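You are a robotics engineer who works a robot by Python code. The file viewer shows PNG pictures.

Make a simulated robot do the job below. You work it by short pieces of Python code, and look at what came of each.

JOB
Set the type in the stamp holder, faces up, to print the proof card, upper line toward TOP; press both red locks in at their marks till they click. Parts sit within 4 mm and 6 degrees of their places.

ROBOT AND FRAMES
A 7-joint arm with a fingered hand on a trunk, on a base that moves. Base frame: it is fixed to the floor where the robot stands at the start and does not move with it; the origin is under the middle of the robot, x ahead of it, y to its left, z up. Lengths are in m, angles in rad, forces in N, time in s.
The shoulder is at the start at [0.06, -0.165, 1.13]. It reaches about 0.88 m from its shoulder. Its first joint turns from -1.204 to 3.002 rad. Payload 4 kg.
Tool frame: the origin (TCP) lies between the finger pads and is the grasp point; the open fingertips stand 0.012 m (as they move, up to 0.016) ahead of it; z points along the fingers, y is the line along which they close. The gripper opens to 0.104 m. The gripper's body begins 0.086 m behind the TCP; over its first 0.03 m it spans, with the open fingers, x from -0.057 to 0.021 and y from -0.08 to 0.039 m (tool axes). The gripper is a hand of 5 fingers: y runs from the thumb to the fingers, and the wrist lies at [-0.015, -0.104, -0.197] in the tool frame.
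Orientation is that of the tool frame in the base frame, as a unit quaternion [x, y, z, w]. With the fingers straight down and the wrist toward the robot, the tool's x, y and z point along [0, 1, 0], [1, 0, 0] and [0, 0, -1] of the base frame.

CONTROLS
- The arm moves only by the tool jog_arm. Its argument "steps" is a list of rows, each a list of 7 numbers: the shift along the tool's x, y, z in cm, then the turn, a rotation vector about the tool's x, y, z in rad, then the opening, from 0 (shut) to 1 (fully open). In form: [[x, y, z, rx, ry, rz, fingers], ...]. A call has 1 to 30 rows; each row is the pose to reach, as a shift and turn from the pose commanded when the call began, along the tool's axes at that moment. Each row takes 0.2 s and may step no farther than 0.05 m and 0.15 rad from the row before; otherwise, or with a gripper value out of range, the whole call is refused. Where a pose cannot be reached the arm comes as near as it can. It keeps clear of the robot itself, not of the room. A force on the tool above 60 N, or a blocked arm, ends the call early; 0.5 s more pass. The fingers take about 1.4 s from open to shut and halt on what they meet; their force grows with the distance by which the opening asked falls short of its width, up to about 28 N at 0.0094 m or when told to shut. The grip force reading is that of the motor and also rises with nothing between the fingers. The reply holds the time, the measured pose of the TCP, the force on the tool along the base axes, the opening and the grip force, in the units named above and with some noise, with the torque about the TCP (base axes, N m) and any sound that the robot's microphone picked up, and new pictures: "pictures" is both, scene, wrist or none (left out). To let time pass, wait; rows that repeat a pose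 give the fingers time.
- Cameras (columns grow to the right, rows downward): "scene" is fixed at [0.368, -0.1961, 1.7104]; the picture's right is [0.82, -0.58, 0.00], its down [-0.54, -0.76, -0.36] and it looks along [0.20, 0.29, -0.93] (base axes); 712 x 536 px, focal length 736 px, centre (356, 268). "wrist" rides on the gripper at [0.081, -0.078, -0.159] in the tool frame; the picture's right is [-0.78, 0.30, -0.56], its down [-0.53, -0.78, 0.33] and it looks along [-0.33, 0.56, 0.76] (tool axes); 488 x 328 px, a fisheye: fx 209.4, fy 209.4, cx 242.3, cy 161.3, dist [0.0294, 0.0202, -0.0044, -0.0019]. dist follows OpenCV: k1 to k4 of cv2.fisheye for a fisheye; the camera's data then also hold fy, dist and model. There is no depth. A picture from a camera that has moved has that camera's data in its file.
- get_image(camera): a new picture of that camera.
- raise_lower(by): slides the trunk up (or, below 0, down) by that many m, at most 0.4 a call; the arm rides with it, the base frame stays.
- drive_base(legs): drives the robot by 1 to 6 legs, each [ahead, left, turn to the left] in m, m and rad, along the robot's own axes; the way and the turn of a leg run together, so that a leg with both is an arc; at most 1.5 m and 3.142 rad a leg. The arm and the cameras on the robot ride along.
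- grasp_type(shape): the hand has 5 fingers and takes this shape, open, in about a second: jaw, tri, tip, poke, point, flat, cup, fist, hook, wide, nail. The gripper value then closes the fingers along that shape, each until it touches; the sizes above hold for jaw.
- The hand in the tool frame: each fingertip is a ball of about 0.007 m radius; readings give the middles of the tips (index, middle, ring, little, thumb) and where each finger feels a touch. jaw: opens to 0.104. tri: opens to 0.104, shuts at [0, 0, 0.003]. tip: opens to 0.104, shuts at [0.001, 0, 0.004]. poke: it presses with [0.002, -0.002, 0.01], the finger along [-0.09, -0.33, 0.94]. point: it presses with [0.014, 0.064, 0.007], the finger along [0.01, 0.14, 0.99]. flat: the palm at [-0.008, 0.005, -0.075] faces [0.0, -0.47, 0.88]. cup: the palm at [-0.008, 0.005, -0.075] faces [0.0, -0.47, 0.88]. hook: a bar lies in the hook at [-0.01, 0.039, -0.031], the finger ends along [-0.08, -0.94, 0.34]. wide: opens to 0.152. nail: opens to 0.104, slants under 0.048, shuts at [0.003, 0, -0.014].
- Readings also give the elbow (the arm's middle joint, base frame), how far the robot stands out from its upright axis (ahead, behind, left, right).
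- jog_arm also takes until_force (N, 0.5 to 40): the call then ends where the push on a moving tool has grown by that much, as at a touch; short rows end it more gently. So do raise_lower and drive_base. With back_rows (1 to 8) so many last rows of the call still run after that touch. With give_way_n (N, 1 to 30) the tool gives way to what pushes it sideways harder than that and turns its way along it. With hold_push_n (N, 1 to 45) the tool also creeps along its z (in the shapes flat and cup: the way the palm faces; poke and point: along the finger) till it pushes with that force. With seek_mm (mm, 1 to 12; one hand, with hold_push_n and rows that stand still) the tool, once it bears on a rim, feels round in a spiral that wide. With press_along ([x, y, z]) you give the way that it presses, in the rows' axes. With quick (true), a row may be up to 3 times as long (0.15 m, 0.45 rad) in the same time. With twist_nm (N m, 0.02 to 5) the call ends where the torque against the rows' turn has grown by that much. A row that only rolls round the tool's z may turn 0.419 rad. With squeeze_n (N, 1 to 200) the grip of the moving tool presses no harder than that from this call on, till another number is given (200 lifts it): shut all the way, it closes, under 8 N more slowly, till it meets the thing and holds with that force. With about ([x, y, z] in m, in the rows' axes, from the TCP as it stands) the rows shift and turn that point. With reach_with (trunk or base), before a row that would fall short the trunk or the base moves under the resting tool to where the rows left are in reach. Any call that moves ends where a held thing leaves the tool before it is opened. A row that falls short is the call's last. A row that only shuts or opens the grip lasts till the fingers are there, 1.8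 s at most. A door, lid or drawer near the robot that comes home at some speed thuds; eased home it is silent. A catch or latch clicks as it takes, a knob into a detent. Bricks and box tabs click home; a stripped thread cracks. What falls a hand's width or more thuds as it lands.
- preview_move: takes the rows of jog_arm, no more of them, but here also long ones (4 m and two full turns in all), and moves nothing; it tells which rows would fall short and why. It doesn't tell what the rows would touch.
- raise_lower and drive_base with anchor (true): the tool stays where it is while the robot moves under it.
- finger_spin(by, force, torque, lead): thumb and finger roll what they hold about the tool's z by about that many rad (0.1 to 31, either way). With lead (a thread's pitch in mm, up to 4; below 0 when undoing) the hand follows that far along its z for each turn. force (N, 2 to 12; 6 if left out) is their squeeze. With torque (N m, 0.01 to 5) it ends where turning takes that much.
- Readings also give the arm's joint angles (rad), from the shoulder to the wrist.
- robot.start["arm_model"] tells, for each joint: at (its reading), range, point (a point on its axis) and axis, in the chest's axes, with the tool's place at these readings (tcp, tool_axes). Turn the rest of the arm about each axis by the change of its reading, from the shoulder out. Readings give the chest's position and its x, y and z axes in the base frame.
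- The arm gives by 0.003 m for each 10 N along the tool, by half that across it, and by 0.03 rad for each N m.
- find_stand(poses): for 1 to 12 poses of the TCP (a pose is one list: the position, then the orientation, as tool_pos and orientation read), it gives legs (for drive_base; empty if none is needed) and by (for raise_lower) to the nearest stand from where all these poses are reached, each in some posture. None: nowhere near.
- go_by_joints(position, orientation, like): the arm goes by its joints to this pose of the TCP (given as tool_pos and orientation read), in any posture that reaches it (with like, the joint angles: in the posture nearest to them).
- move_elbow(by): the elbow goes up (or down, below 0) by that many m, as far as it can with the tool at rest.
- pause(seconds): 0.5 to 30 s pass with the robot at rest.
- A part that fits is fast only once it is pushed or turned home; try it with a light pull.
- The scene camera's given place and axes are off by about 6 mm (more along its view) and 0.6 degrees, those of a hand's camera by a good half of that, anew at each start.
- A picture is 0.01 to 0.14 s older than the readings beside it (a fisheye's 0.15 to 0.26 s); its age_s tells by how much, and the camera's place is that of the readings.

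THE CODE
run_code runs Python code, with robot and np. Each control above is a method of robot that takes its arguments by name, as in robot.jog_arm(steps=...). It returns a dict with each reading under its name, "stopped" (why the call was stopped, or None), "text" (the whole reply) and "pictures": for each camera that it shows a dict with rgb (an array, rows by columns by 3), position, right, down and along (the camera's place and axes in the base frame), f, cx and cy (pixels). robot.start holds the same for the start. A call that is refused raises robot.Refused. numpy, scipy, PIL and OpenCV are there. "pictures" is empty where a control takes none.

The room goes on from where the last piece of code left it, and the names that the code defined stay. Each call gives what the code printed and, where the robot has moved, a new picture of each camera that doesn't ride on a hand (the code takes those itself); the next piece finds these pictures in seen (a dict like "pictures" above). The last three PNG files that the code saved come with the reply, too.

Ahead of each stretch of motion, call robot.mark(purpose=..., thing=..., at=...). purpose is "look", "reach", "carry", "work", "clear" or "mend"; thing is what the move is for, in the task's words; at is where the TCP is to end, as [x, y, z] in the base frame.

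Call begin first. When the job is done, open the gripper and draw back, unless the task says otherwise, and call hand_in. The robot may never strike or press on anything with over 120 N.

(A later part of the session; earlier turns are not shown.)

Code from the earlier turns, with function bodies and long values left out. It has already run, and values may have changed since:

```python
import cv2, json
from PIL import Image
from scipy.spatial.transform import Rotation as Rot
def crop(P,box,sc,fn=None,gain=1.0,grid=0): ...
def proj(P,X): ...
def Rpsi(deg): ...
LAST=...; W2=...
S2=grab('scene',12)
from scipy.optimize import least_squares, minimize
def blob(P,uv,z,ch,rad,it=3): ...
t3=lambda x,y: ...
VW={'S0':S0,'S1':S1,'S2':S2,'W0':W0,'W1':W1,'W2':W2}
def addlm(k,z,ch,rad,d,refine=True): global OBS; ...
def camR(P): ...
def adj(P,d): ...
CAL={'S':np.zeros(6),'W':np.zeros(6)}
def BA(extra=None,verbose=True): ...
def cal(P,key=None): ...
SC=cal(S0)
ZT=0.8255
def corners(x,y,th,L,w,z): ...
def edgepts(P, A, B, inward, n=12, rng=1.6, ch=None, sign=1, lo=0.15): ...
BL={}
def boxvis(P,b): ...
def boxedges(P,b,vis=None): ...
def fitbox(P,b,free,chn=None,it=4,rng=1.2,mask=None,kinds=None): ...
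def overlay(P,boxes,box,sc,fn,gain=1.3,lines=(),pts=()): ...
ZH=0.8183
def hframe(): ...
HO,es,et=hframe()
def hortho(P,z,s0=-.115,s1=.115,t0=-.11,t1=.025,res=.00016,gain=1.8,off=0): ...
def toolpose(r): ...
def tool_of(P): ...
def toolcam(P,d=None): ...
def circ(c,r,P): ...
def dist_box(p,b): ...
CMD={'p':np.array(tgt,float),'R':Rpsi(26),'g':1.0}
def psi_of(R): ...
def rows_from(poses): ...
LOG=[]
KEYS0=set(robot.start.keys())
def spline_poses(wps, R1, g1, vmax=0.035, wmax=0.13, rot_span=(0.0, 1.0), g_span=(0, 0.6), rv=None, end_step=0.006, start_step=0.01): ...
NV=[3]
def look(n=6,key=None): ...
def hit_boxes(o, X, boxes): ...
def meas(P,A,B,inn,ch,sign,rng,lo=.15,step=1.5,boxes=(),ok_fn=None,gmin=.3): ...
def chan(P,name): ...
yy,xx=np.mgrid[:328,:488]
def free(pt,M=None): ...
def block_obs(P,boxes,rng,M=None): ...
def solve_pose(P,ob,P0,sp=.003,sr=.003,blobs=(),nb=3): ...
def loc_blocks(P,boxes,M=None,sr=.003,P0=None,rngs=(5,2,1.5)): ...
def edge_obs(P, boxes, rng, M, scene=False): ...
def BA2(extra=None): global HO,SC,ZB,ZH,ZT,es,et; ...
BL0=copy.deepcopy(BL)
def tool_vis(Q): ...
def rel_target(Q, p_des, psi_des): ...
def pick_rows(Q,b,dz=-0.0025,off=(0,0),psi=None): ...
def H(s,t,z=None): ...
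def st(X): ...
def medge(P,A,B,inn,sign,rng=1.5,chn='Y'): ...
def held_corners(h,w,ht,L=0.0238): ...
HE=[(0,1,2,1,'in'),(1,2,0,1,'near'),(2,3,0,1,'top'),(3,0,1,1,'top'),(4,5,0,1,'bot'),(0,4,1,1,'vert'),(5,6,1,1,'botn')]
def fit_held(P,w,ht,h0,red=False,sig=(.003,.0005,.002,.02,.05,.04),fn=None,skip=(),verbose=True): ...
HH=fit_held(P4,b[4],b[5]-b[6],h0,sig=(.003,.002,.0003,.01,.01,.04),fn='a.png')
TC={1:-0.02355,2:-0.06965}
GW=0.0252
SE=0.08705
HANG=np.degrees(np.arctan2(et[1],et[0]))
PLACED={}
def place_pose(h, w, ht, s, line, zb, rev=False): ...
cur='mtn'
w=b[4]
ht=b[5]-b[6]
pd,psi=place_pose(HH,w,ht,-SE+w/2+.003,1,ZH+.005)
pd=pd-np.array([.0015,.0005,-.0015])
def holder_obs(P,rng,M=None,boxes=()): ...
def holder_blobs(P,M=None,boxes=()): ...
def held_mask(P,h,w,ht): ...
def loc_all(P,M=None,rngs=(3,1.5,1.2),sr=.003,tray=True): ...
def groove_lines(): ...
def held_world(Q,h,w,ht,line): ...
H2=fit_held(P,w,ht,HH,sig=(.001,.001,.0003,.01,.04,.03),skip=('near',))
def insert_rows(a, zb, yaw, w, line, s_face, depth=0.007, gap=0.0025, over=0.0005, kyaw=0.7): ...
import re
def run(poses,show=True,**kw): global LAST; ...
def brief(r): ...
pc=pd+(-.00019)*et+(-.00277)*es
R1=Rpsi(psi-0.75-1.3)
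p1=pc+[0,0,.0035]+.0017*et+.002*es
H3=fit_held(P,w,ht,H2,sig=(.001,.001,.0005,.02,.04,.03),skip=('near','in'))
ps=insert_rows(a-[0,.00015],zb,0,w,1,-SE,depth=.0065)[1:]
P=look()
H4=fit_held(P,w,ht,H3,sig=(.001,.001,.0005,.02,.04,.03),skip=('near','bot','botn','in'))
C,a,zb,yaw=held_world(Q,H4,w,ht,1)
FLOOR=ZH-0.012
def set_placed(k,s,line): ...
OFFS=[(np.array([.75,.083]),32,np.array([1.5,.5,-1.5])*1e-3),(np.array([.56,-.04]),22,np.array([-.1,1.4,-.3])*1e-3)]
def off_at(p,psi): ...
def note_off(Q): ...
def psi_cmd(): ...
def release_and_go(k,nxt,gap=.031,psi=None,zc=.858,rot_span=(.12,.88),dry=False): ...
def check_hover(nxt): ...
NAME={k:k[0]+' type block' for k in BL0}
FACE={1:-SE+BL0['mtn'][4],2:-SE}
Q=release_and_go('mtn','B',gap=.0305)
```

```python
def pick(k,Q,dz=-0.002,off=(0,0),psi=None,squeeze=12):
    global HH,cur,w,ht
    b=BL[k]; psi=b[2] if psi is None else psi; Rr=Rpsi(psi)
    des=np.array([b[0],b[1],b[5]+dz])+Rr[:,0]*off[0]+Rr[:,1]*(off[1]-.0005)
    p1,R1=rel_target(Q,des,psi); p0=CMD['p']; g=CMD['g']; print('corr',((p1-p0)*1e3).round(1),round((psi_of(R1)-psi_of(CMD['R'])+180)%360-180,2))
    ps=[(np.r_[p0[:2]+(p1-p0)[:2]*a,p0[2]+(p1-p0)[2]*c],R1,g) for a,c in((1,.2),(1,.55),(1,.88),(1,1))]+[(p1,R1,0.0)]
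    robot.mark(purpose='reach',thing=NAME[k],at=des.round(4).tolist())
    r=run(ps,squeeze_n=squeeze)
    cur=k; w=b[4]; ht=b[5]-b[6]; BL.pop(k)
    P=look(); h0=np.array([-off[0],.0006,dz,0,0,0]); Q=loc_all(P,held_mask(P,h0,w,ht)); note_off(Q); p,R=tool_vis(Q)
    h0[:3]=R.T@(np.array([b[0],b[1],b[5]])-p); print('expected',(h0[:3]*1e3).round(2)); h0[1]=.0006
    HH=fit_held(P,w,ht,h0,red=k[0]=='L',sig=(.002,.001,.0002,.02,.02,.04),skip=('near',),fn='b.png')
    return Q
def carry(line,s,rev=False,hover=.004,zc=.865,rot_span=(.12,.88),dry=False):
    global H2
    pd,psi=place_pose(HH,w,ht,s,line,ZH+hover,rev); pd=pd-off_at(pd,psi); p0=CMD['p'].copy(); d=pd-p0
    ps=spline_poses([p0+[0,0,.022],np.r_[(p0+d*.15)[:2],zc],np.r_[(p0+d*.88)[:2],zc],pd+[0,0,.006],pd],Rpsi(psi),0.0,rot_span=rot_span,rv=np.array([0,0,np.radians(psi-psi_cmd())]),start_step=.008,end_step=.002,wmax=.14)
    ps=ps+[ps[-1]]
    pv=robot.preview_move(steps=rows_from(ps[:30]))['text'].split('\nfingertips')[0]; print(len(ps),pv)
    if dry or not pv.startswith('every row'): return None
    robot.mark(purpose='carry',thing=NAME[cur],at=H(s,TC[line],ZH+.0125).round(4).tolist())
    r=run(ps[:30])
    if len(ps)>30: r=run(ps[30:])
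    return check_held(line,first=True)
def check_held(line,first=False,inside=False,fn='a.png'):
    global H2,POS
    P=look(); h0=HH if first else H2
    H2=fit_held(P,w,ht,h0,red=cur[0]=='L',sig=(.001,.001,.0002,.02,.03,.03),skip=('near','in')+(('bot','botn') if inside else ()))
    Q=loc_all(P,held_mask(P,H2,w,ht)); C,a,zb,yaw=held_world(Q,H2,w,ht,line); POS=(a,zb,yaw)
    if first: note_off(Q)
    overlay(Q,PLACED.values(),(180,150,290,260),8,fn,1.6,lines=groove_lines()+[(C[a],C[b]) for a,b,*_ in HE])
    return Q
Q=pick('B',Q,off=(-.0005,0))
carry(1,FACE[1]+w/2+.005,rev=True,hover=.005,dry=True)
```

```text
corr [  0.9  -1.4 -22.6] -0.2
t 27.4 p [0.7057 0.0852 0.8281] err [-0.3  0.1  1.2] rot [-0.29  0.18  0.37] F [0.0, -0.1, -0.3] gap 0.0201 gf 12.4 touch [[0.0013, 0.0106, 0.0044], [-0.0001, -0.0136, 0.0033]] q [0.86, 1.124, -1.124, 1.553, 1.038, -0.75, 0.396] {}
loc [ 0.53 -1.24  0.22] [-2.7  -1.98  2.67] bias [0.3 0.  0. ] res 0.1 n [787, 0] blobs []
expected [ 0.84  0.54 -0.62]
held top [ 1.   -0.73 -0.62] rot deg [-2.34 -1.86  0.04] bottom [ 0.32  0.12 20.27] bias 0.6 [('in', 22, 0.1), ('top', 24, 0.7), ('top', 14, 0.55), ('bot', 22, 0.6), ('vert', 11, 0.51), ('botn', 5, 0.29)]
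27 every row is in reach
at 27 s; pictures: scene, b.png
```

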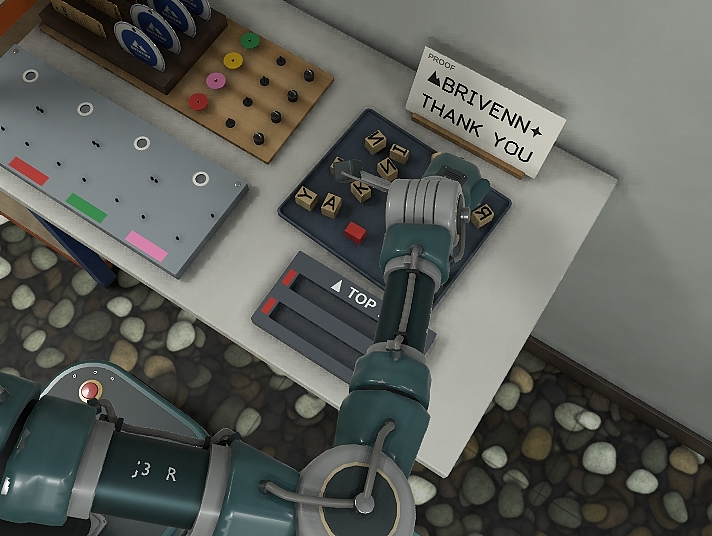

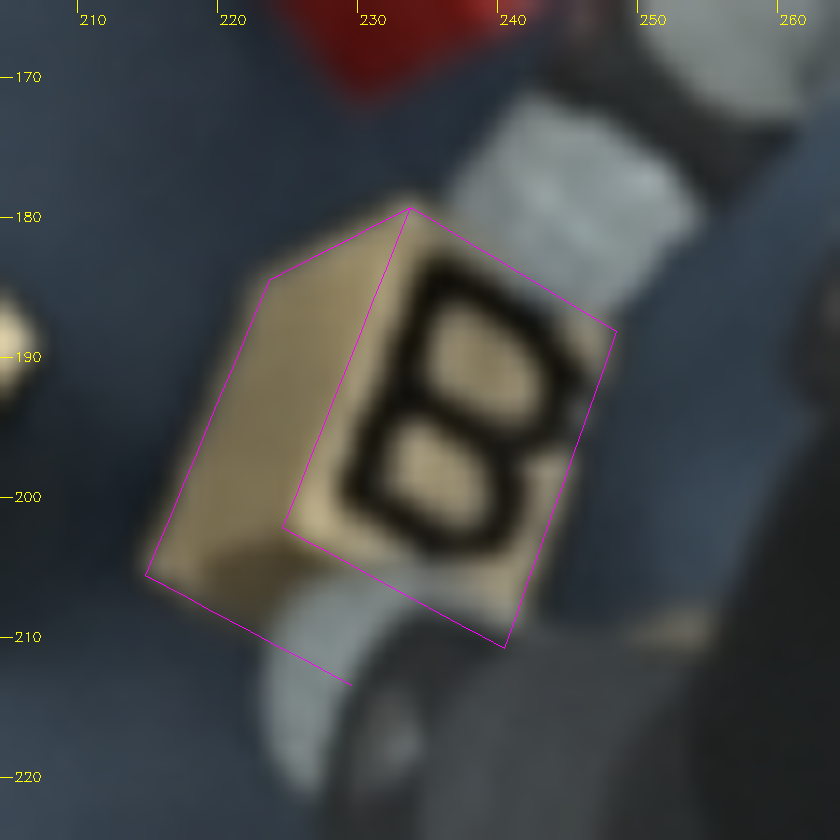

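```python
def fit_held(P,w,ht,h0,red=False,sig=(.003,.0005,.002,.02,.05,.04),fn=None,skip=(),verbose=True):
    T=toolcam(P); h=np.array(h0,float); h0=h.copy(); ch=chan(T,'RG' if red else 'RB'); chY=chan(T,'R')
    for rng in(3,1.5,1.2):
        C=held_corners(h,w,ht); ob=[]
        for ia,ib,ii,sg,kind in HE:
            if kind in skip: continue
            A,B=C[ia],C[ib]
            if kind=='botn': B=A+(B-A)*min(.4,.0065/w)
            def okf(i,o,pt):
                v=i[:,0]-i[:,1 if red else 2]; vo=o[:,0]-o[:,1 if red else 2]
                ok=(v>max(14,.72*v.max())) if kind=='top' else v>10
                return ok&((vo<(40 if red else 8))|(kind=='in'))
            X,pt,nn=meas(T,A,B,C[ii],chY if kind=='in' else ch,1,rng,step=.8,gmin=1.5,lo=.25 if kind=='botn' else .1,ok_fn=okf)
            t=(X-C[ia])@(C[ib]-C[ia])/np.sum((C[ib]-C[ia])**2); ob.append((ia,ib,t,pt,nn,kind))
        def f(x):
            C=held_corners(x[:6],w,ht)
            r=[(((proj(T,C[ia]+(C[ib]-C[ia])*t[:,None])-pt)*nn).sum(1)-(0 if kind=='in' else x[6]))/(.6 if kind=='top' else .4) for ia,ib,t,pt,nn,kind in ob]
            return np.concatenate(r+[(x[:6]-h0)/np.array(sig),[(x[6]-.4)/.2]])
        s=least_squares(f,np.r_[h,.3],loss='cauchy',x_scale=[.001]*3+[.03]*3+[.3]); h=s.x[:6]
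    C=held_corners(h,w,ht); bc=C[4:].mean(0)
    if verbose: print('held top',(h[:3]*1e3).round(2),'rot deg',np.degrees(h[3:]).round(2),'bottom',(bc*1e3).round(2),'bias',s.x[6].round(2),[(k,len(t),round(np.median(((proj(T,C[ia]+(C[ib]-C[ia])*t[:,None])-pt)*nn).sum(1)),2).item() if len(t) else None) for ia,ib,t,pt,nn,k in ob])
    if fn: overlay(T,[],(205,165,265,225),10,fn,1.6,lines=[(C[a],C[b]) for a,b,*_ in HE])
    return h
HH=fit_held(VW['W%d'%(NV[0]-1)],w,ht,np.r_[.0008,.0003,-.00062,0,0,0],sig=(.002,.001,.0002,.02,.02,.04),skip=('near',))
Q=carry(1,FACE[1]+w/2+.005,rev=True,hover=.005)
overlay(Q,list(PLACED.values())+list(BL.values()),(0,0,330,328),4,'b.png',1.4,lines=groove_lines())
```

```text
held top [ 1.11 -0.23 -0.61] rot deg [-0.54 -1.38  0.02] bottom [ 0.6  -0.04 20.3 ] bias 0.34 [('in', 26, 0.09), ('top', 10, 0.86), ('top', 3, 0.19), ('bot', 28, 0.36), ('vert', 14, 0.21), ('botn', 8, 0.26)]
27 every row is in reach
t 33.0 p [ 0.5521 -0.0197  0.8442] err [ 0.6 -0.2  0.1] rot [ 0.06  0.1  -0.11] F [0.3, 1.4, 0.4] gap 0.0201 gf 11.8 touch [[0.0002, 0.0112, 0.0031], [0.0015, -0.0135, 0.0031]] q [1.176, 1.107, -1.48, 1.48, 1.641, -1.901, -2.775] {}
held top [ 1.26  0.11 -0.6 ] rot deg [-0.53  3.2  -0.12] bottom [ 2.43  0.3  20.28] bias 0.03 [('top', 5, 0.11), ('top', 2, -0.27), ('bot', 5, 0.33), ('vert', 15, -0.0), ('botn', 7, -0.08)]
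loc [-0.1 -2.  -2.1] [-1.04 -0.69 -0.04] bias [ 0.25 -0.05  0.  ] res 0.14 n [191, 52] blobs []
block bottom: s -58.35 (right face -66.89, left -49.82) t off -0.20  z over rim 7.32 yaw 0.21 | vis-cmd [ 1.8 -2.2  1.7]
at 33 s; pictures: scene, a.png, b.png
```

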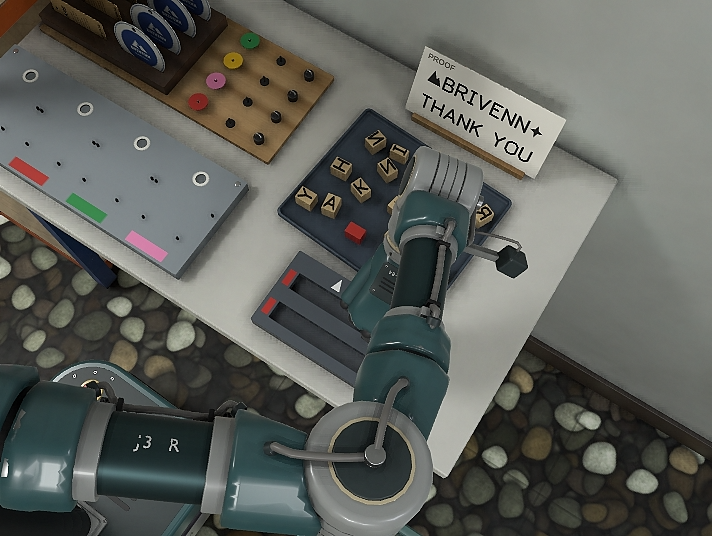

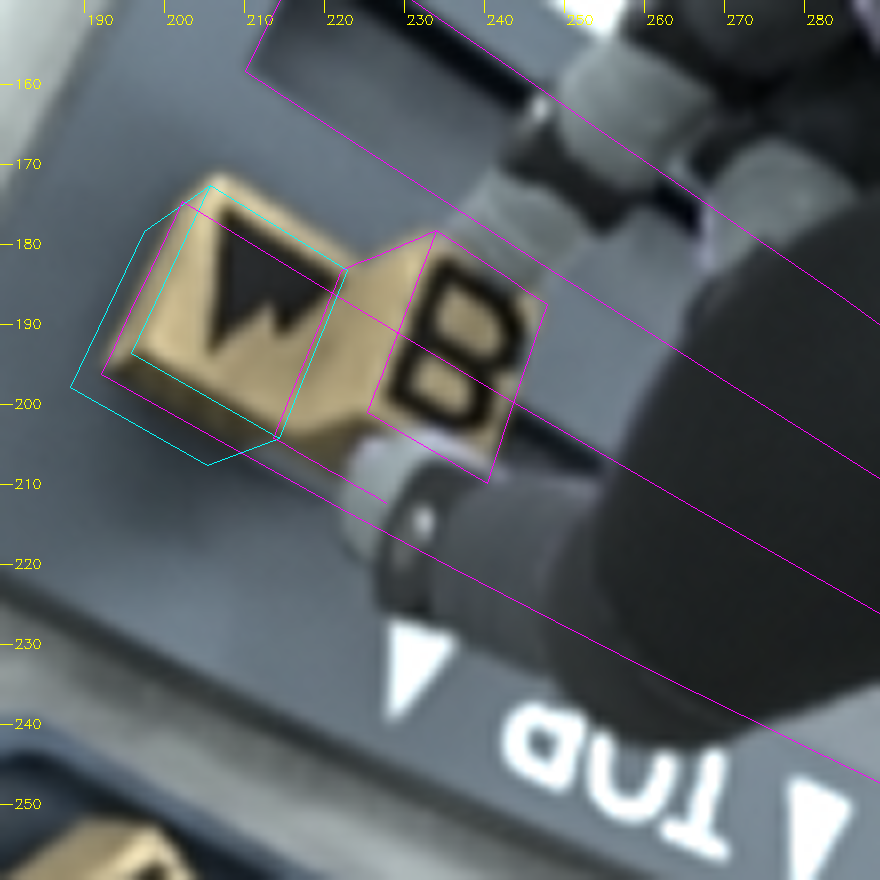

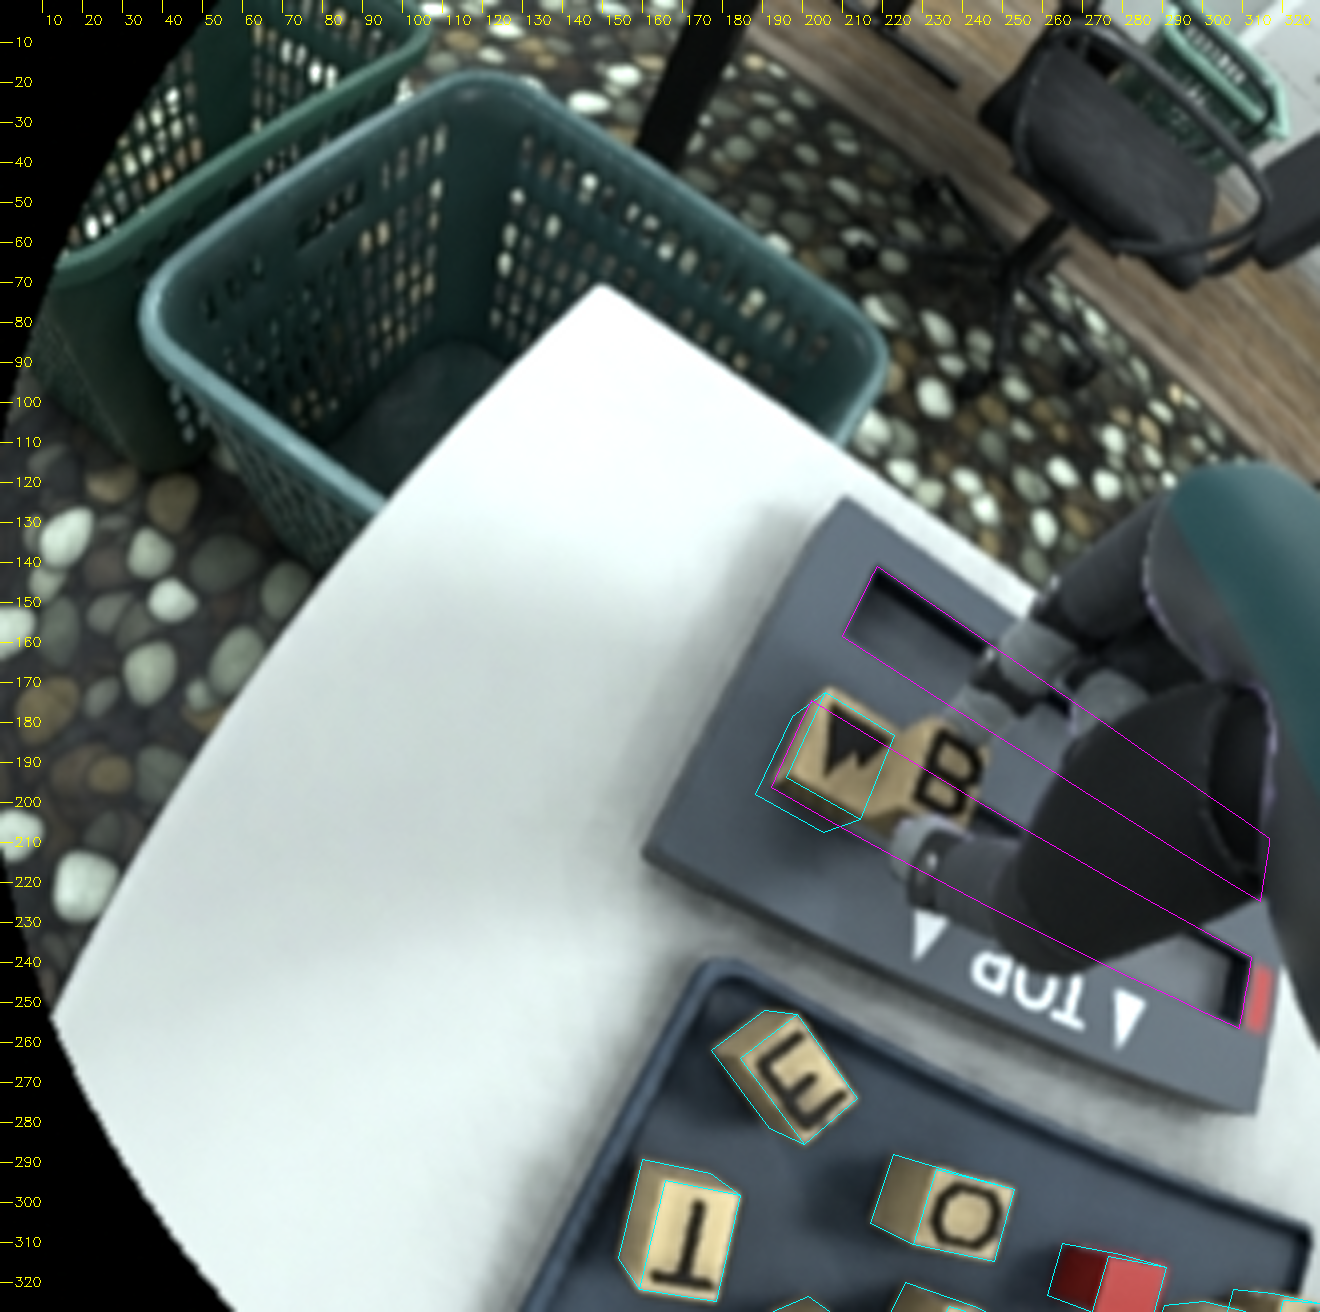

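```python
for nm,P in(('S0',SC),('S2',cal(S2)),('W2',cal(W2,'W2')),('W8',loc_all(VW['W8'],held_mask(VW['W8'],H3,.0205,.021)))):
    o=[]
    for A,B in((H(.06,.015),H(.1,.015)),(H(-.1,.015),H(-.06,.015)),(H(.06,-.097),H(.1,-.097)),(H(-.1,-.097),H(-.06,-.097))):
        q=medge(P,A,B,H(0,-.04),-1,2.5); o.append(round(np.median(q[:,1])*1e3,2).item() if len(q) else None)
    for A,B in((H(.105,.01),H(.105,-.08)),(H(-.105,-.03),H(-.105,-.09))):
        q=medge(P,A,B,H(0,-.04),-1,2.5); o.append(round(np.median(q[:,0])*1e3,2).item() if len(q) else None)
    print(nm,o)
HANDPOLY=np.array([(232,177),(242,163),(248,152),(258,143),(268,132),(289,112),(488,100),(488,328),(345,328),(340,282),(322,258),(314,230),(276,247),(258,247),(245,236),(226,232),(218,218),(220,207),(230,203),(250,206),(257,192),(258,184),(240,188)],np.int32)
HMASK=cv2.fillPoly(np.zeros((328,488),np.uint8),[HANDPOLY],1); HMASK[np.hypot(xx-242.3,yy-161.3)>225]=1
PB=VW['W%d'%(NV[0]-1)]; print(PB['key'])
im=PB['rgb'].copy(); im[HMASK>0,0]+=50; Image.fromarray(np.clip(im,0,255).astype(np.uint8)).resize((1464,984)).save('b.png')
crop(PB,(180,160,260,220),16,'a.png',1.5,10);
```

```text
loc [-0.81 -0.35  1.17] [-2.88 -1.56  1.5 ] bias [ 0.23 -0.13  0.  ] res 0.07 n [484, 359] blobs [[-0.09, -0.03], [-0.14, 0.0], [-0.18, -0.01], [-0.07, 0.1]]
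S0 [15.82, 15.93, -99.67, -97.25, 105.13, -105.49]
S2 [15.41, 15.93, -99.68, -99.1, 105.13, -105.86]
W2 [15.93, 16.9, -96.33, -96.5, 105.15, -105.0]
W8 [15.7, 13.74, -96.84, -96.91, 104.9, -105.11]
W12
at 33 s; pictures: b.png, a.png
```

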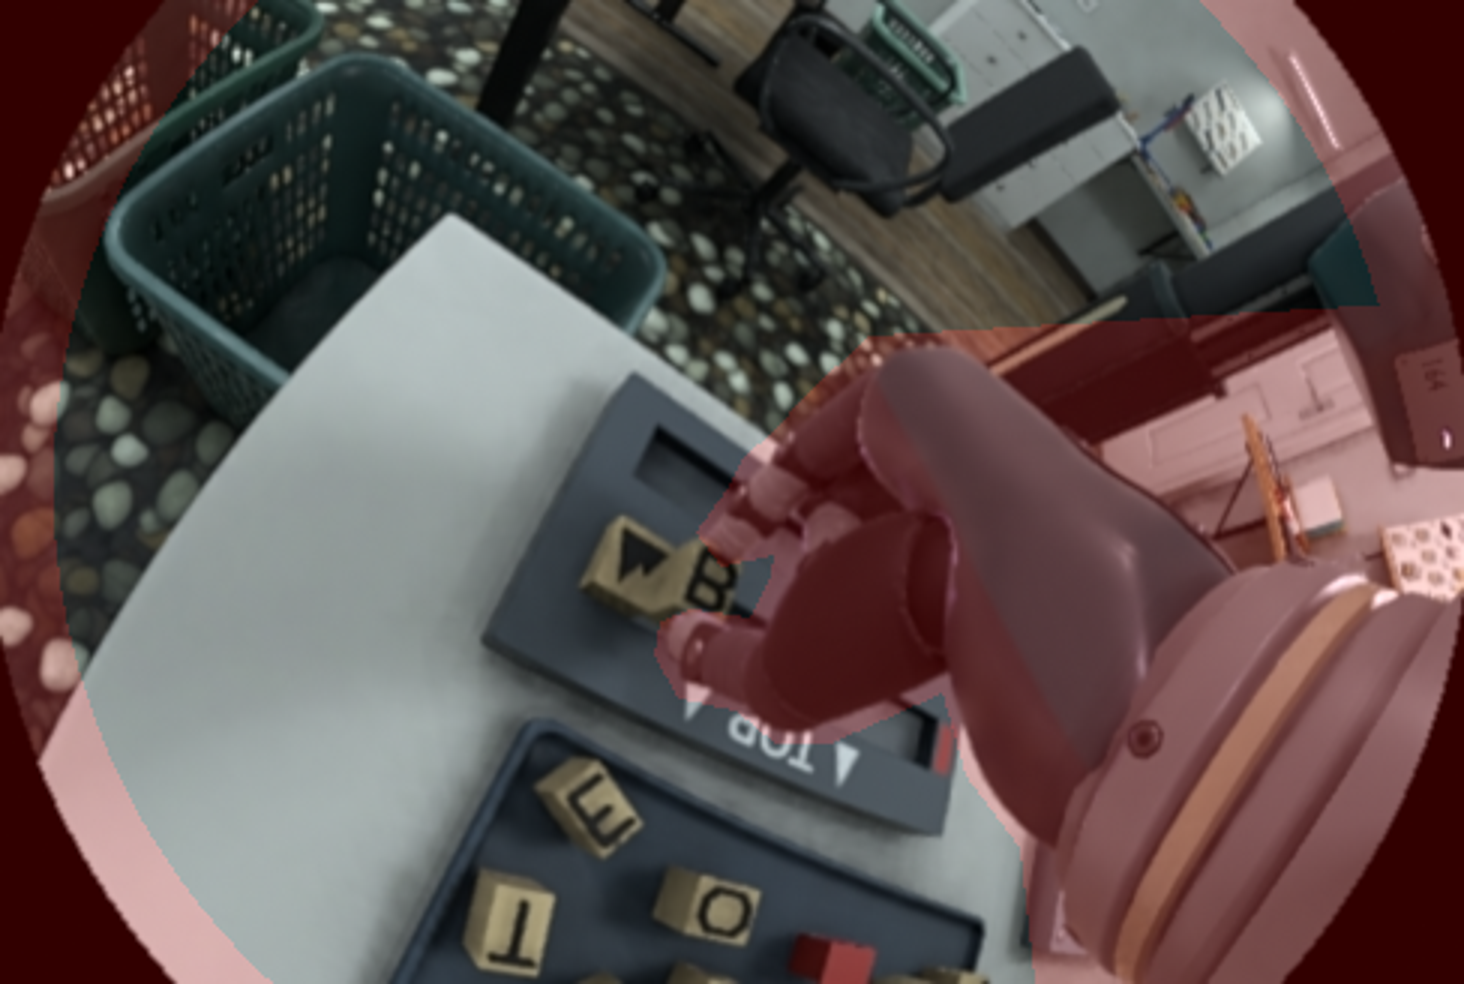

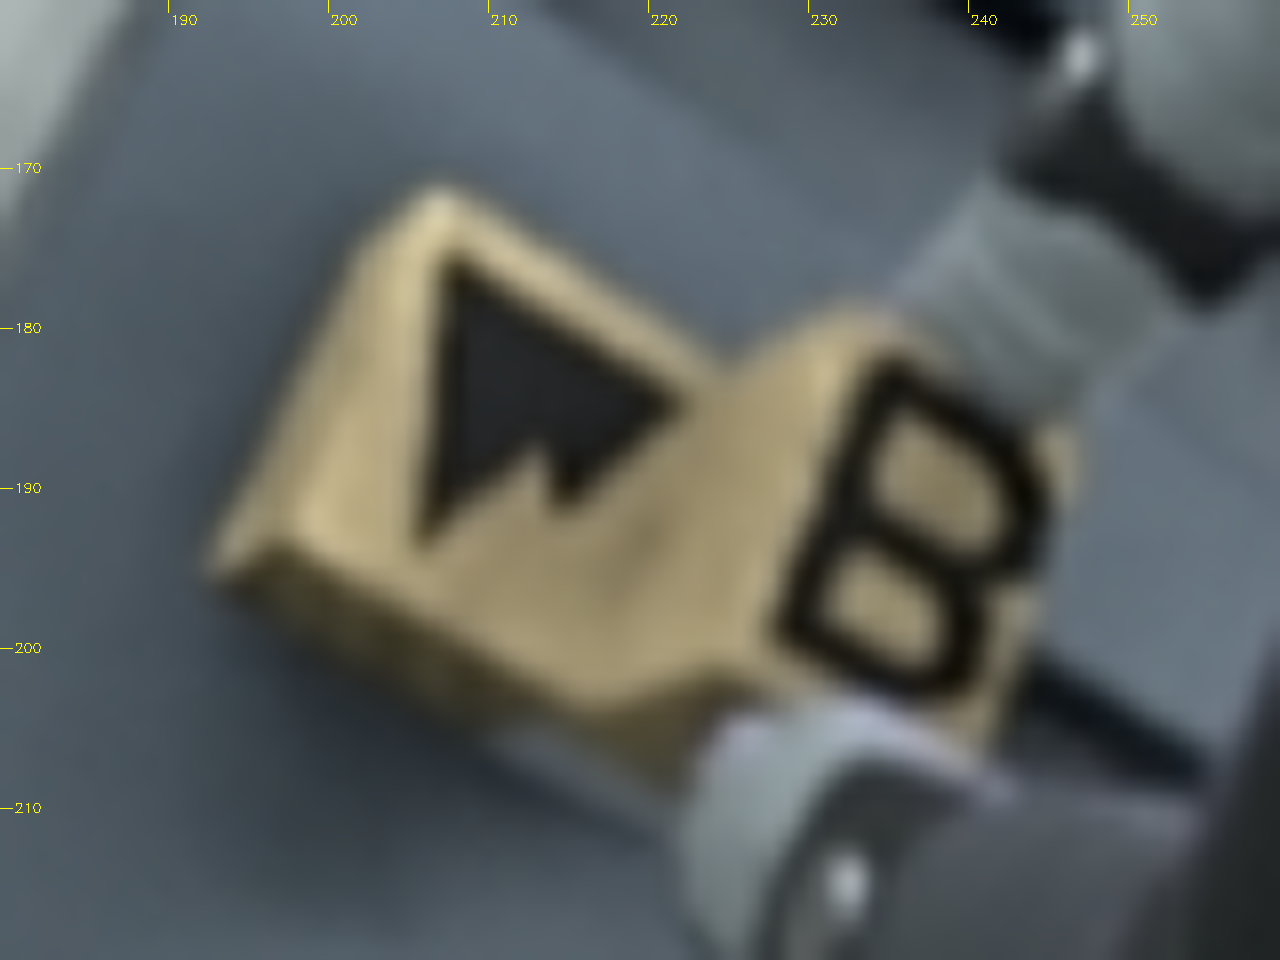

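```python
HT0,HT1,HS=-.0968,.0158,.1051
_holder_obs=holder_obs
def holder_obs(P,rng,M=None,boxes=()):
    ob=_holder_obs(P,rng,M,boxes); ch=chan(P,'Y'); c=st(P['position'])
    okf=lambda i,o,pt:free(pt,M)&(o.mean(1)>i.mean(1)+25)&(abs(i[:,0]-i[:,2]+12)<14)&(abs(o[:,0]-o[:,2]+6)<14)
    E=[]
    for t,hid in((HT1,c[1]<HT1-.005),(HT0,c[1]>HT0+.005)):
        if hid: E+=[(H(a,t),H(a+.05,t)) for a in(-.1,-.05,0,.05)]
    for s,hid in((HS,c[0]<HS-.005),(-HS,c[0]>-HS+.005)):
        if hid: E+=[(H(s,a),H(s,a+.052)) for a in(-.093,-.041)]
    for A,B in E:
        X,pt,nn=meas(P,A,B,H(0,-.04),ch,-1,rng,lo=.02,step=2.5,boxes=list(boxes)+list(BL.values()),ok_fn=okf,gmin=4)
        if len(X): ob.append((X,pt,nn,2))
    return ob
def holder_blobs(P,M=None,boxes=()):
    out=[]
    for k,chn,rad in(('mark1','red',.016),('mark2','red',.016),('tri1','white',.0125),('tri2','white',.0125)):
        X=CAL['X'][k]; sh_=[(.005,.012),(.005,-.012),(-.005,.012),(-.005,-.012),(.005,0),(-.005,0)] if k[0]=='m' else [(0,.012),(.007,-.006),(-.007,-.006),(0,-.006),(.004,.003),(-.004,.003)]
        ring=np.array([X+a*es+b*et for a,b in sh_]); uv=proj(P,ring)
        if uv.min()<3 or uv[:,0].max()>484 or uv[:,1].max()>324 or not free(uv,M).all() or hit_boxes(P['position'],ring,boxes).any(): continue
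        u=blob(P,proj(P,X),ZH,chn,rad)
        if np.linalg.norm(u-proj(P,X))<5: out.append((X,u))
    return out
for k,h_,w_ in(('W8',H3,.0205),('W12',HH,w)):
    Q=loc_all(VW[k],held_mask(VW[k],h_,w_,.021)); p,R=tool_vis(Q); print(p,R[:,2],psi_of(R))
def fit_placed(Q,k,M=None,freez=True):
    b=PLACED[k].copy(); ch=chan(Q,'RG' if k[0]=='L' else 'RB')
    for rng in(2.5,1.5):
        ob=[]; vis=boxvis(Q,b); bb=b.copy(); bb[6]=ZH; oth=[c for j,c in PLACED.items() if j!=k]
        for i,(kind,A,B,inn) in enumerate(boxedges(Q,bb,vis)):
            if kind=='top_in': X,pt,nn=meas(Q,A,B,inn,chan(Q,'R'),1,rng,step=1,gmin=8,ok_fn=lambda i,o,pt:free(pt,M)&(o[:,0]-o[:,2]>5))
            else: X,pt,nn=meas(Q,A,B,inn,ch,1,rng,step=1,gmin=3,ok_fn=lambda i,o,pt:free(pt,M)&(i[:,0]-i[:,2]>12)&(o[:,0]-o[:,2]<3))
            ob.append((i,(X-A)@(B-A)/((B-A)@(B-A)),pt,nn,kind))
        def f(x):
            c=bb.copy(); c[[0,1,2,5]]=x; E=boxedges(Q,c,vis)
            return np.concatenate([(((proj(Q,E[i][1]+(E[i][2]-E[i][1])*t[:,None])-pt)*nn).sum(1)-(0 if kind=='top_in' else .35))/.4 for i,t,pt,nn,kind in ob]+[(x-PLACED[k][[0,1,2,5]])/[.002,.002,3,.002 if freez else .0001]])
        s=least_squares(f,b[[0,1,2,5]],loss='cauchy',x_scale=[.001,.001,3,.001]); b[[0,1,2,5]]=s.x
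    a=st(b[:2]); ln=1 if a[1]>-.046 else 2
    print(k,'faces %.2f %.2f'%((a[0]-b[4]/2)*1e3,(a[0]+b[4]/2)*1e3),'t off %.2f yaw %.2f top over rim %.2f'%((a[1]-TC[ln])*1e3,b[2]-HANG,(b[5]-ZH)*1e3),[(o[4],len(o[1])) for o in ob]); return b
bm=fit_placed(Q,'mtn',held_mask(PB,HH,w,ht))
H2=fit_held(PB,w,ht,HH,sig=(.001,.001,.0002,.02,.005,.015),skip=('near','in','bot'))
C,a,zb,yaw=held_world(Q,H2,w,ht,1); held_world(Q,HH,w,ht,1)
bm[6]=ZH
overlay(Q,[bm],(180,150,270,230),12,'a.png',1.6,lines=groove_lines()+[(C[a],C[b]) for a,b,*_ in HE])
```

```text
loc [-0.84 -0.37  1.15] [-2.94 -1.52  1.59] bias [ 0.23 -0.13 -0.11] res 0.07 n [483, 364] blobs [[-0.07, -0.01], [-0.12, 0.03], [-0.16, 0.01], [-0.05, 0.11]]
[ 0.559  -0.0369  0.8407] [-0.0017  0.0001 -1.    ] 20.836721084035762
loc [-0.27 -1.99 -2.19] [-0.73  0.05 -0.58] bias [ 0.25 -0.04  0.08] res 0.12 n [191, 59] blobs []
[ 0.5534 -0.0217  0.8459] [-0.0014  0.0032 -1.    ] -157.77954072860612
mtn faces -87.03 -66.53 t off -0.04 yaw -0.48 top over rim 12.13 [('top_in', 16), ('bot', 15), ('vert', 0), ('top_in', 12), ('bot', 22), ('top', 17), ('vert', 6), ('top', 0)]
held top [ 1.64 -0.33 -0.59] rot deg [-3.11 -1.36  0.09] bottom [ 1.14  0.8  20.29] bias 0.3 [('top', 5, 0.32), ('top', 2, 0.01), ('vert', 14, 0.31), ('botn', 8, 0.26)]
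block bottom: s -57.11 (right face -65.65, left -48.58) t off -0.70  z over rim 7.37 yaw 0.07 | vis-cmd [ 1.9 -2.2  1.7]
block bottom: s -56.58 (right face -65.11, left -48.04) t off 0.14  z over rim 7.36 yaw 0.11 | vis-cmd [ 1.9 -2.2  1.7]
at 33 s; pictures: a.png
```

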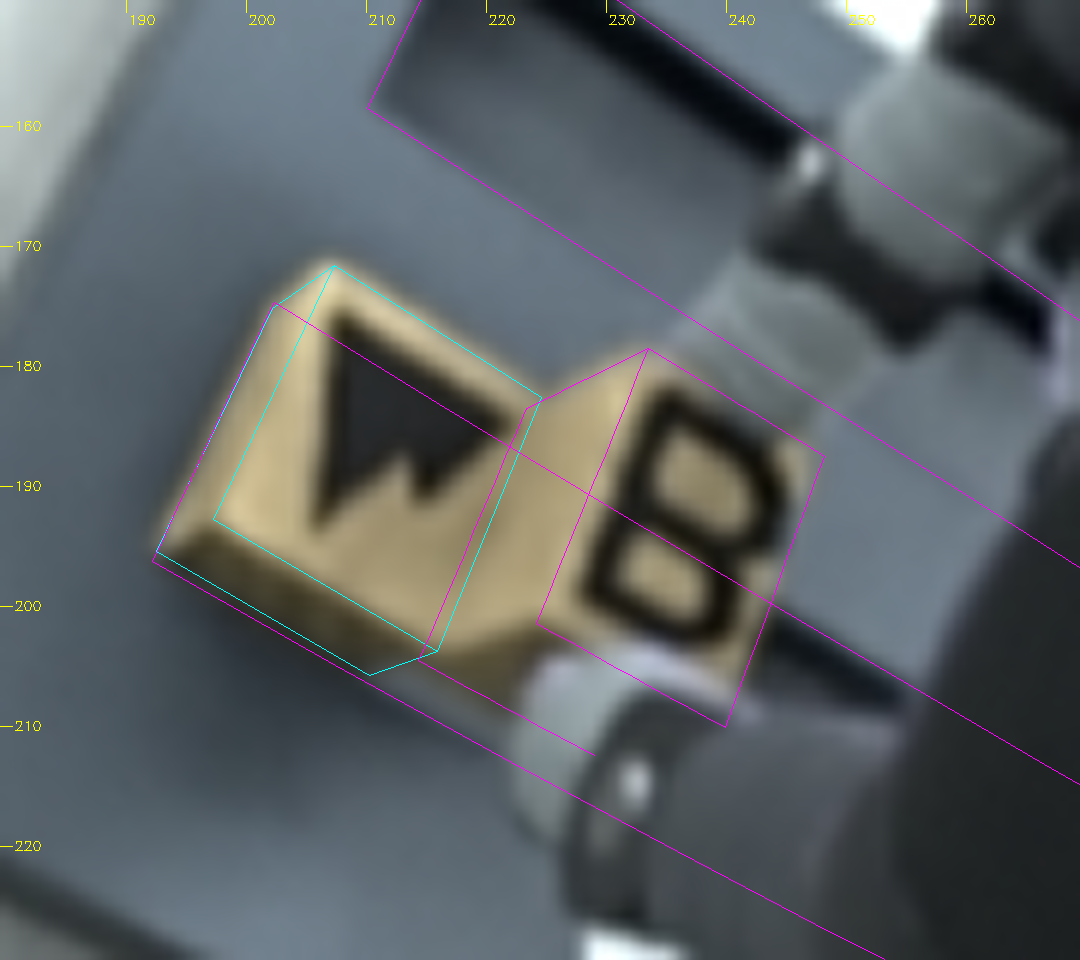

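```python
FLOOR=ZH-.009; set_placed('mtn',-SE+BL0['mtn'][4]/2,1); POS=(a,zb,yaw)
def insert(line,gap=.002,over=.0006,depth=.0072,kyaw=.8,dt=0,force=3.5,chk=True):
    a,zb,yaw=POS; s_face=FACE[line]
    p0=CMD['p']; R1=Rot.from_euler('z',-np.radians(yaw*kyaw)).as_matrix()@CMD['R']; g=CMD['g']
    dt=TC[line]-a[1]+dt; ds1=s_face+gap+w/2-a[0]; ds2=s_face-over+w/2-a[0]; hz=zb-ZH; up=np.array([0,0,1.])
    f=lambda ds,z:(p0+dt*et+ds*es+up*(z-hz),R1,g)
    ps=[f(ds1,min(hz,(hz+.002)/2)),f(ds1,min(hz,.001)),f(ds1,-.002),f(ds1,-depth),f((ds1+ds2)/2,-depth),f(ds2,-depth),f(ds2,-depth)]
    robot.mark(purpose='carry',thing=NAME[cur],at=H(s_face+w/2,TC[line],ZH+.013).round(4).tolist())
    r=run(ps,until_force=force)
    if chk: check_held(line,inside=True,fn='b.png')
    return r
r=insert(1,gap=.0018)
```

```text
STOPPED stopped in row 4: the force on the tool changed by as much as was asked; the commanded pose now lies on the row's line, as far along as the tool got
t 34.3 p [ 0.5523 -0.0181  0.84  ] err [0.5 0.3 2.2] rot [ 0.06  0.1  -0.05] F [-1.1, -0.9, -0.2] gap 0.0201 gf 12.1 touch [[0.0005, 0.012, 0.0039], [0.0027, -0.0123, 0.0022]] q [1.168, 1.098, -1.478, 1.47, 1.635, -1.894, -2.779] {}
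held top [ 1.71  0.03 -0.6 ] rot deg [-3.18 -1.56  1.44] bottom [ 1.12  1.18 20.28] bias 0.39 [('top', 5, 0.22), ('top', 2, 0.52), ('vert', 7, 0.42)]
loc [-3.38 -0.42 -0.89] [-3.22 -0.03  1.34] bias [ 0.26 -0.11  0.05] res 0.11 n [198, 57] blobs []
block bottom: s -56.40 (right face -64.94, left -47.87) t off 0.98  z over rim 0.67 yaw -1.37 | vis-cmd [ 3.2 -1.9  1.4]
at 34 s; pictures: scene, b.png
```

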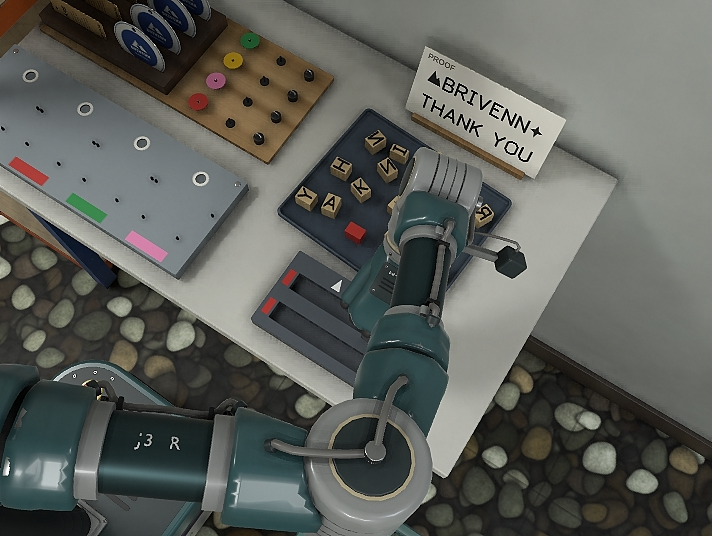

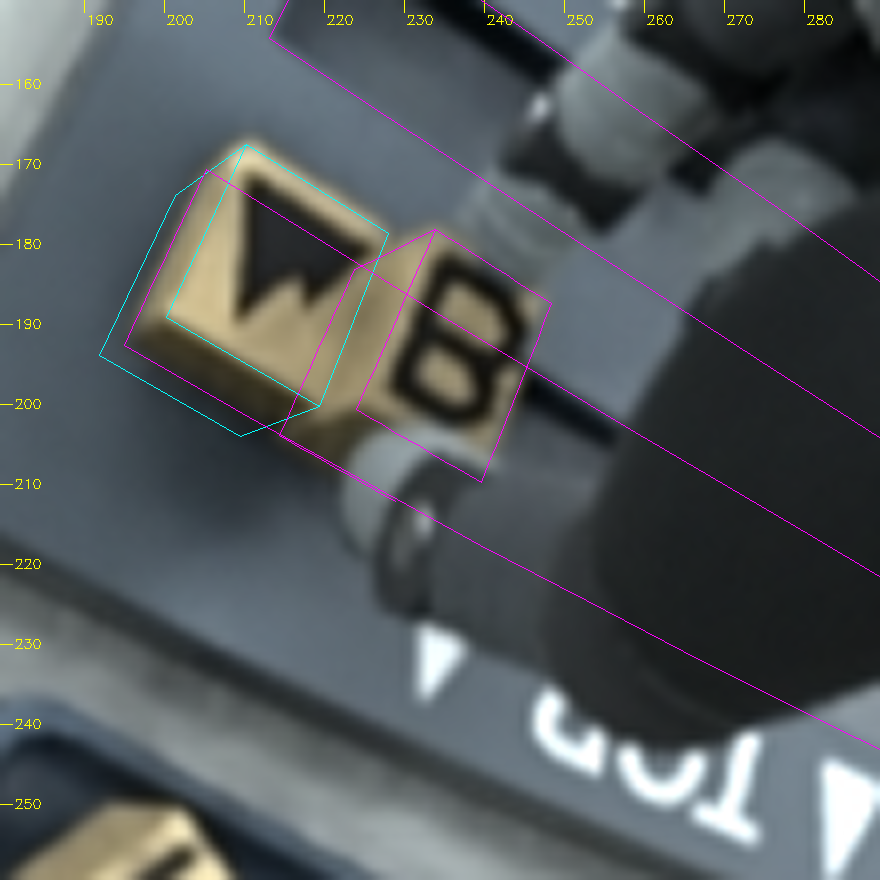

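```python
print(LOG[-1])
PB2=VW['W%d'%(NV[0]-1)]
ims=[]
for P_,h_ in((VW['W11'],HH),(PB,HH),(PB2,H2)):
    ims.append(crop(P_,(205,170,255,220),10,None,1.6,10))
Image.fromarray(np.hstack(ims)).save('a.png')
Q=loc_all(PB2,held_mask(PB2,H2,w,ht))
def local_ortho(Q,z,s0,s1,t0,t1,res=.00006,gain=1.7): return hortho(Q,z,s0,s1,t0,t1,res,gain)
im=local_ortho(Q,ZH+.0005,-.095,-.025,-.05,.005)
for t in(TC[1]+GW/2,TC[1]-GW/2):
    r_=int((.005-t)/.00006); cv2.line(im,(0,r_),(im.shape[1],r_),(255,0,255),1)
Image.fromarray(im).save('b.png')
```

```text
time: 34.3
tool_pos: [0.5523, -0.0181, 0.84]
orientation: [0.829, -0.559, -0.001, 0.0]
wrist_force: [-1.1, -0.9, -0.2]
ft_torque: [0.0, -0.06, -0.01]
finger_gap: 0.0201
gripper_force: 12.1
shape: tip
fingertips: [[0.0017, 0.0157, 0.0044], [-0.0071, -0.002, -0.0577], [-0.0249, -0.0047, -0.0659], [-0.0367, -0.0054, -0.0698], [0.0027, -0.0172, 0.0023]]
touch: [[0.0005, 0.012, 0.0039], -, -, -, [0.0027, -0.0123, 0.0022]]
joint angles: [1.168, 1.098, -1.478, 1.47, 1.635, -1.894, -2.779]
elbow: [0.4001, -0.1562, 1.1325]
joints allow a turn about the tool's z of: [2.618, -0.349]
trunk travel left (down, up): [-0.693, 0.217]
robot x, y, heading: [0.0375, 0.197, 0.356]
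stands out: [0.574, 0.24, 0.24, 0.527]
chest position: [0.0393, 0.1935, 1.1986]
chest axes: [[0.9364, 0.3508, -0.0021], [-0.3508, 0.9364, 0.0036], [0.0033, -0.0026, 1.0]]
stopped in row 4: the force on the tool changed by as much as was asked; the commanded pose now lies on the row's line, as far along as the tool got
loc [-3.38 -0.42 -0.89] [-3.22 -0.03  1.34] bias [ 0.26 -0.11  0.05] res 0.11 n [198, 57] blobs []
at 34 s; pictures: a.png, b.png
```

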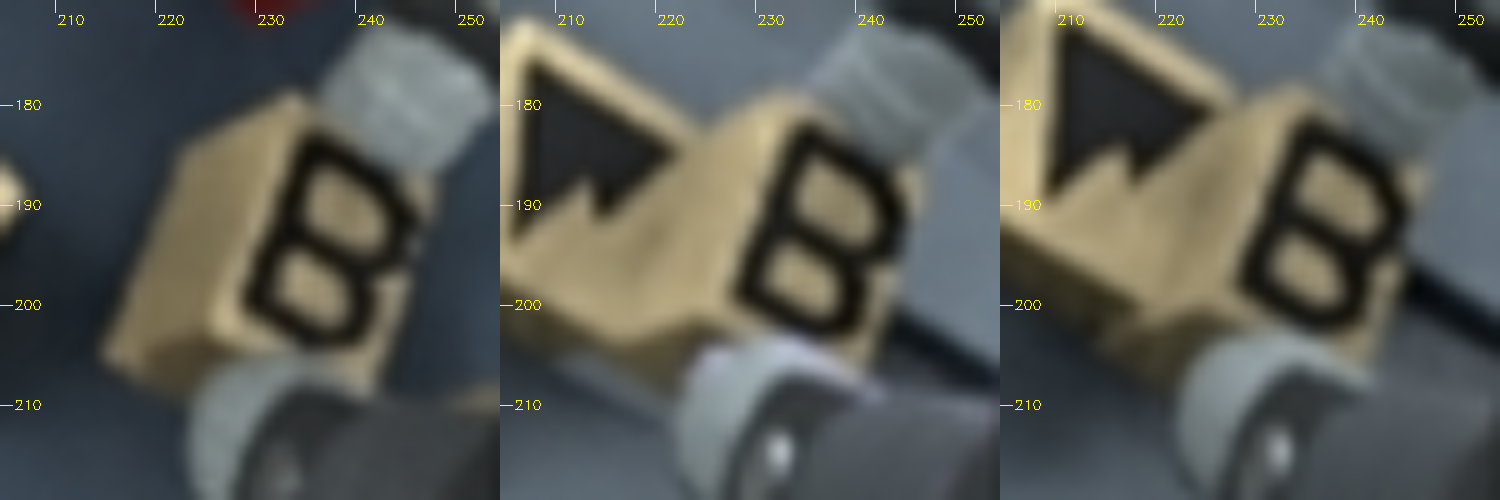

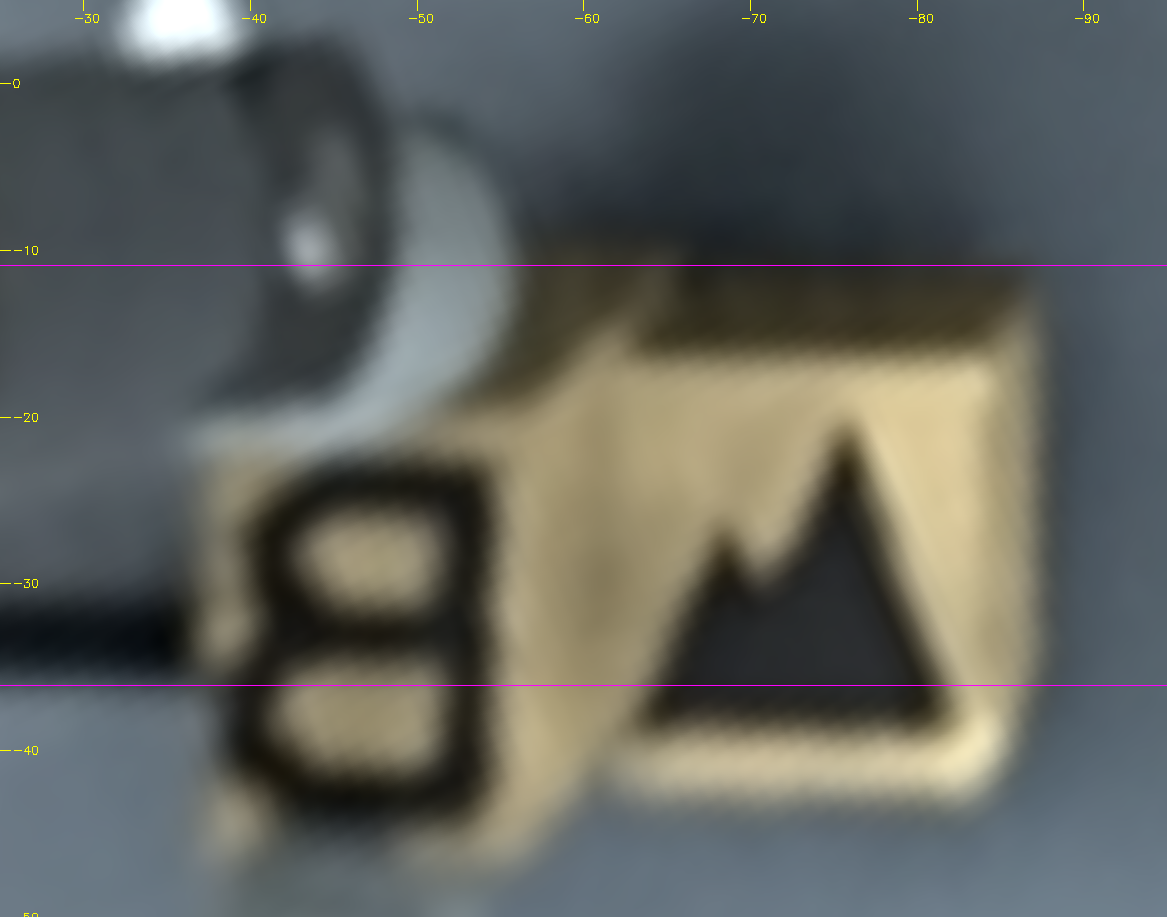

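```python
p0=CMD['p'].copy(); R1=Rot.from_euler('z',np.radians(1.0)).as_matrix()@CMD['R']; p1=p0+[0,0,.002]-.001*et
robot.mark(purpose='mend',thing=NAME[cur],at=p1.round(4).tolist())
r=run([(p0+[0,0,.0018],CMD['R'],0),(p1,R1,0),(p1,R1,0),(p1,R1,0)])
P=look(); H2=fit_held(P,w,ht,H2,sig=(.001,.001,.0002,.02,.005,.03),skip=('near','in','bot'))
Q=loc_all(P,held_mask(P,H2,w,ht)); C,a,zb,yaw=held_world(Q,H2,w,ht,1); POS=(a,zb,yaw)
def rimview(Q,zb,line,s,fn='b.png',C=None):
    res=.00008; s0,s1,t0,t1=s-.035,s+.035,TC[line]-.028,TC[line]+.028
    im=hortho(Q,zb,s0,s1,t0,t1,res,1.7)
    for t in(TC[line]+GW/2,TC[line]-GW/2):
        r_=int(round((t1-t)/res)); cv2.line(im,(0,r_),(im.shape[1],r_),(255,0,255),1)
    if C is not None:
        q=[(int(round((s1-st(c)[0])/res)),int(round((t1-st(c)[1])/res))) for c in C[4:]]
        for i in range(4): cv2.line(im,q[i],q[(i+1)%4],(0,255,255),1)
    Image.fromarray(im).save(fn)
rimview(Q,zb,1,a[0],C=C)
```

```text
t 35.1 p [ 0.5521 -0.0196  0.8426] err [ 1.2 -0.9  2.8] rot [0.29 0.22 0.03] F [0.19, -0.03, 0.14] gap 0.0201 gf 12.2 touch [[0.0011, 0.0123, 0.0046], [0.0016, -0.0131, 0.0018]] q [1.171, 1.101, -1.478, 1.482, 1.632, -1.901, -2.786] {}
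held top [ 1.85 -0.2  -0.59] rot deg [-2.45 -1.59  1.82] bottom [ 1.25  0.69 20.3 ] bias 0.44 [('top', 10, 0.42), ('top', 2, 0.76), ('vert', 10, 0.47), ('botn', 8, 0.54)]
loc [-1.91 -1.33 -1.13] [-1.1  -0.38  0.53] bias [ 0.24 -0.05  0.1 ] res 0.13 n [195, 57] blobs []
block bottom: s -55.39 (right face -63.93, left -46.86) t off 0.17  z over rim 3.31 yaw -0.74 | vis-cmd [ 2.5 -1.   2. ]
at 35 s; pictures: scene, b.png
```

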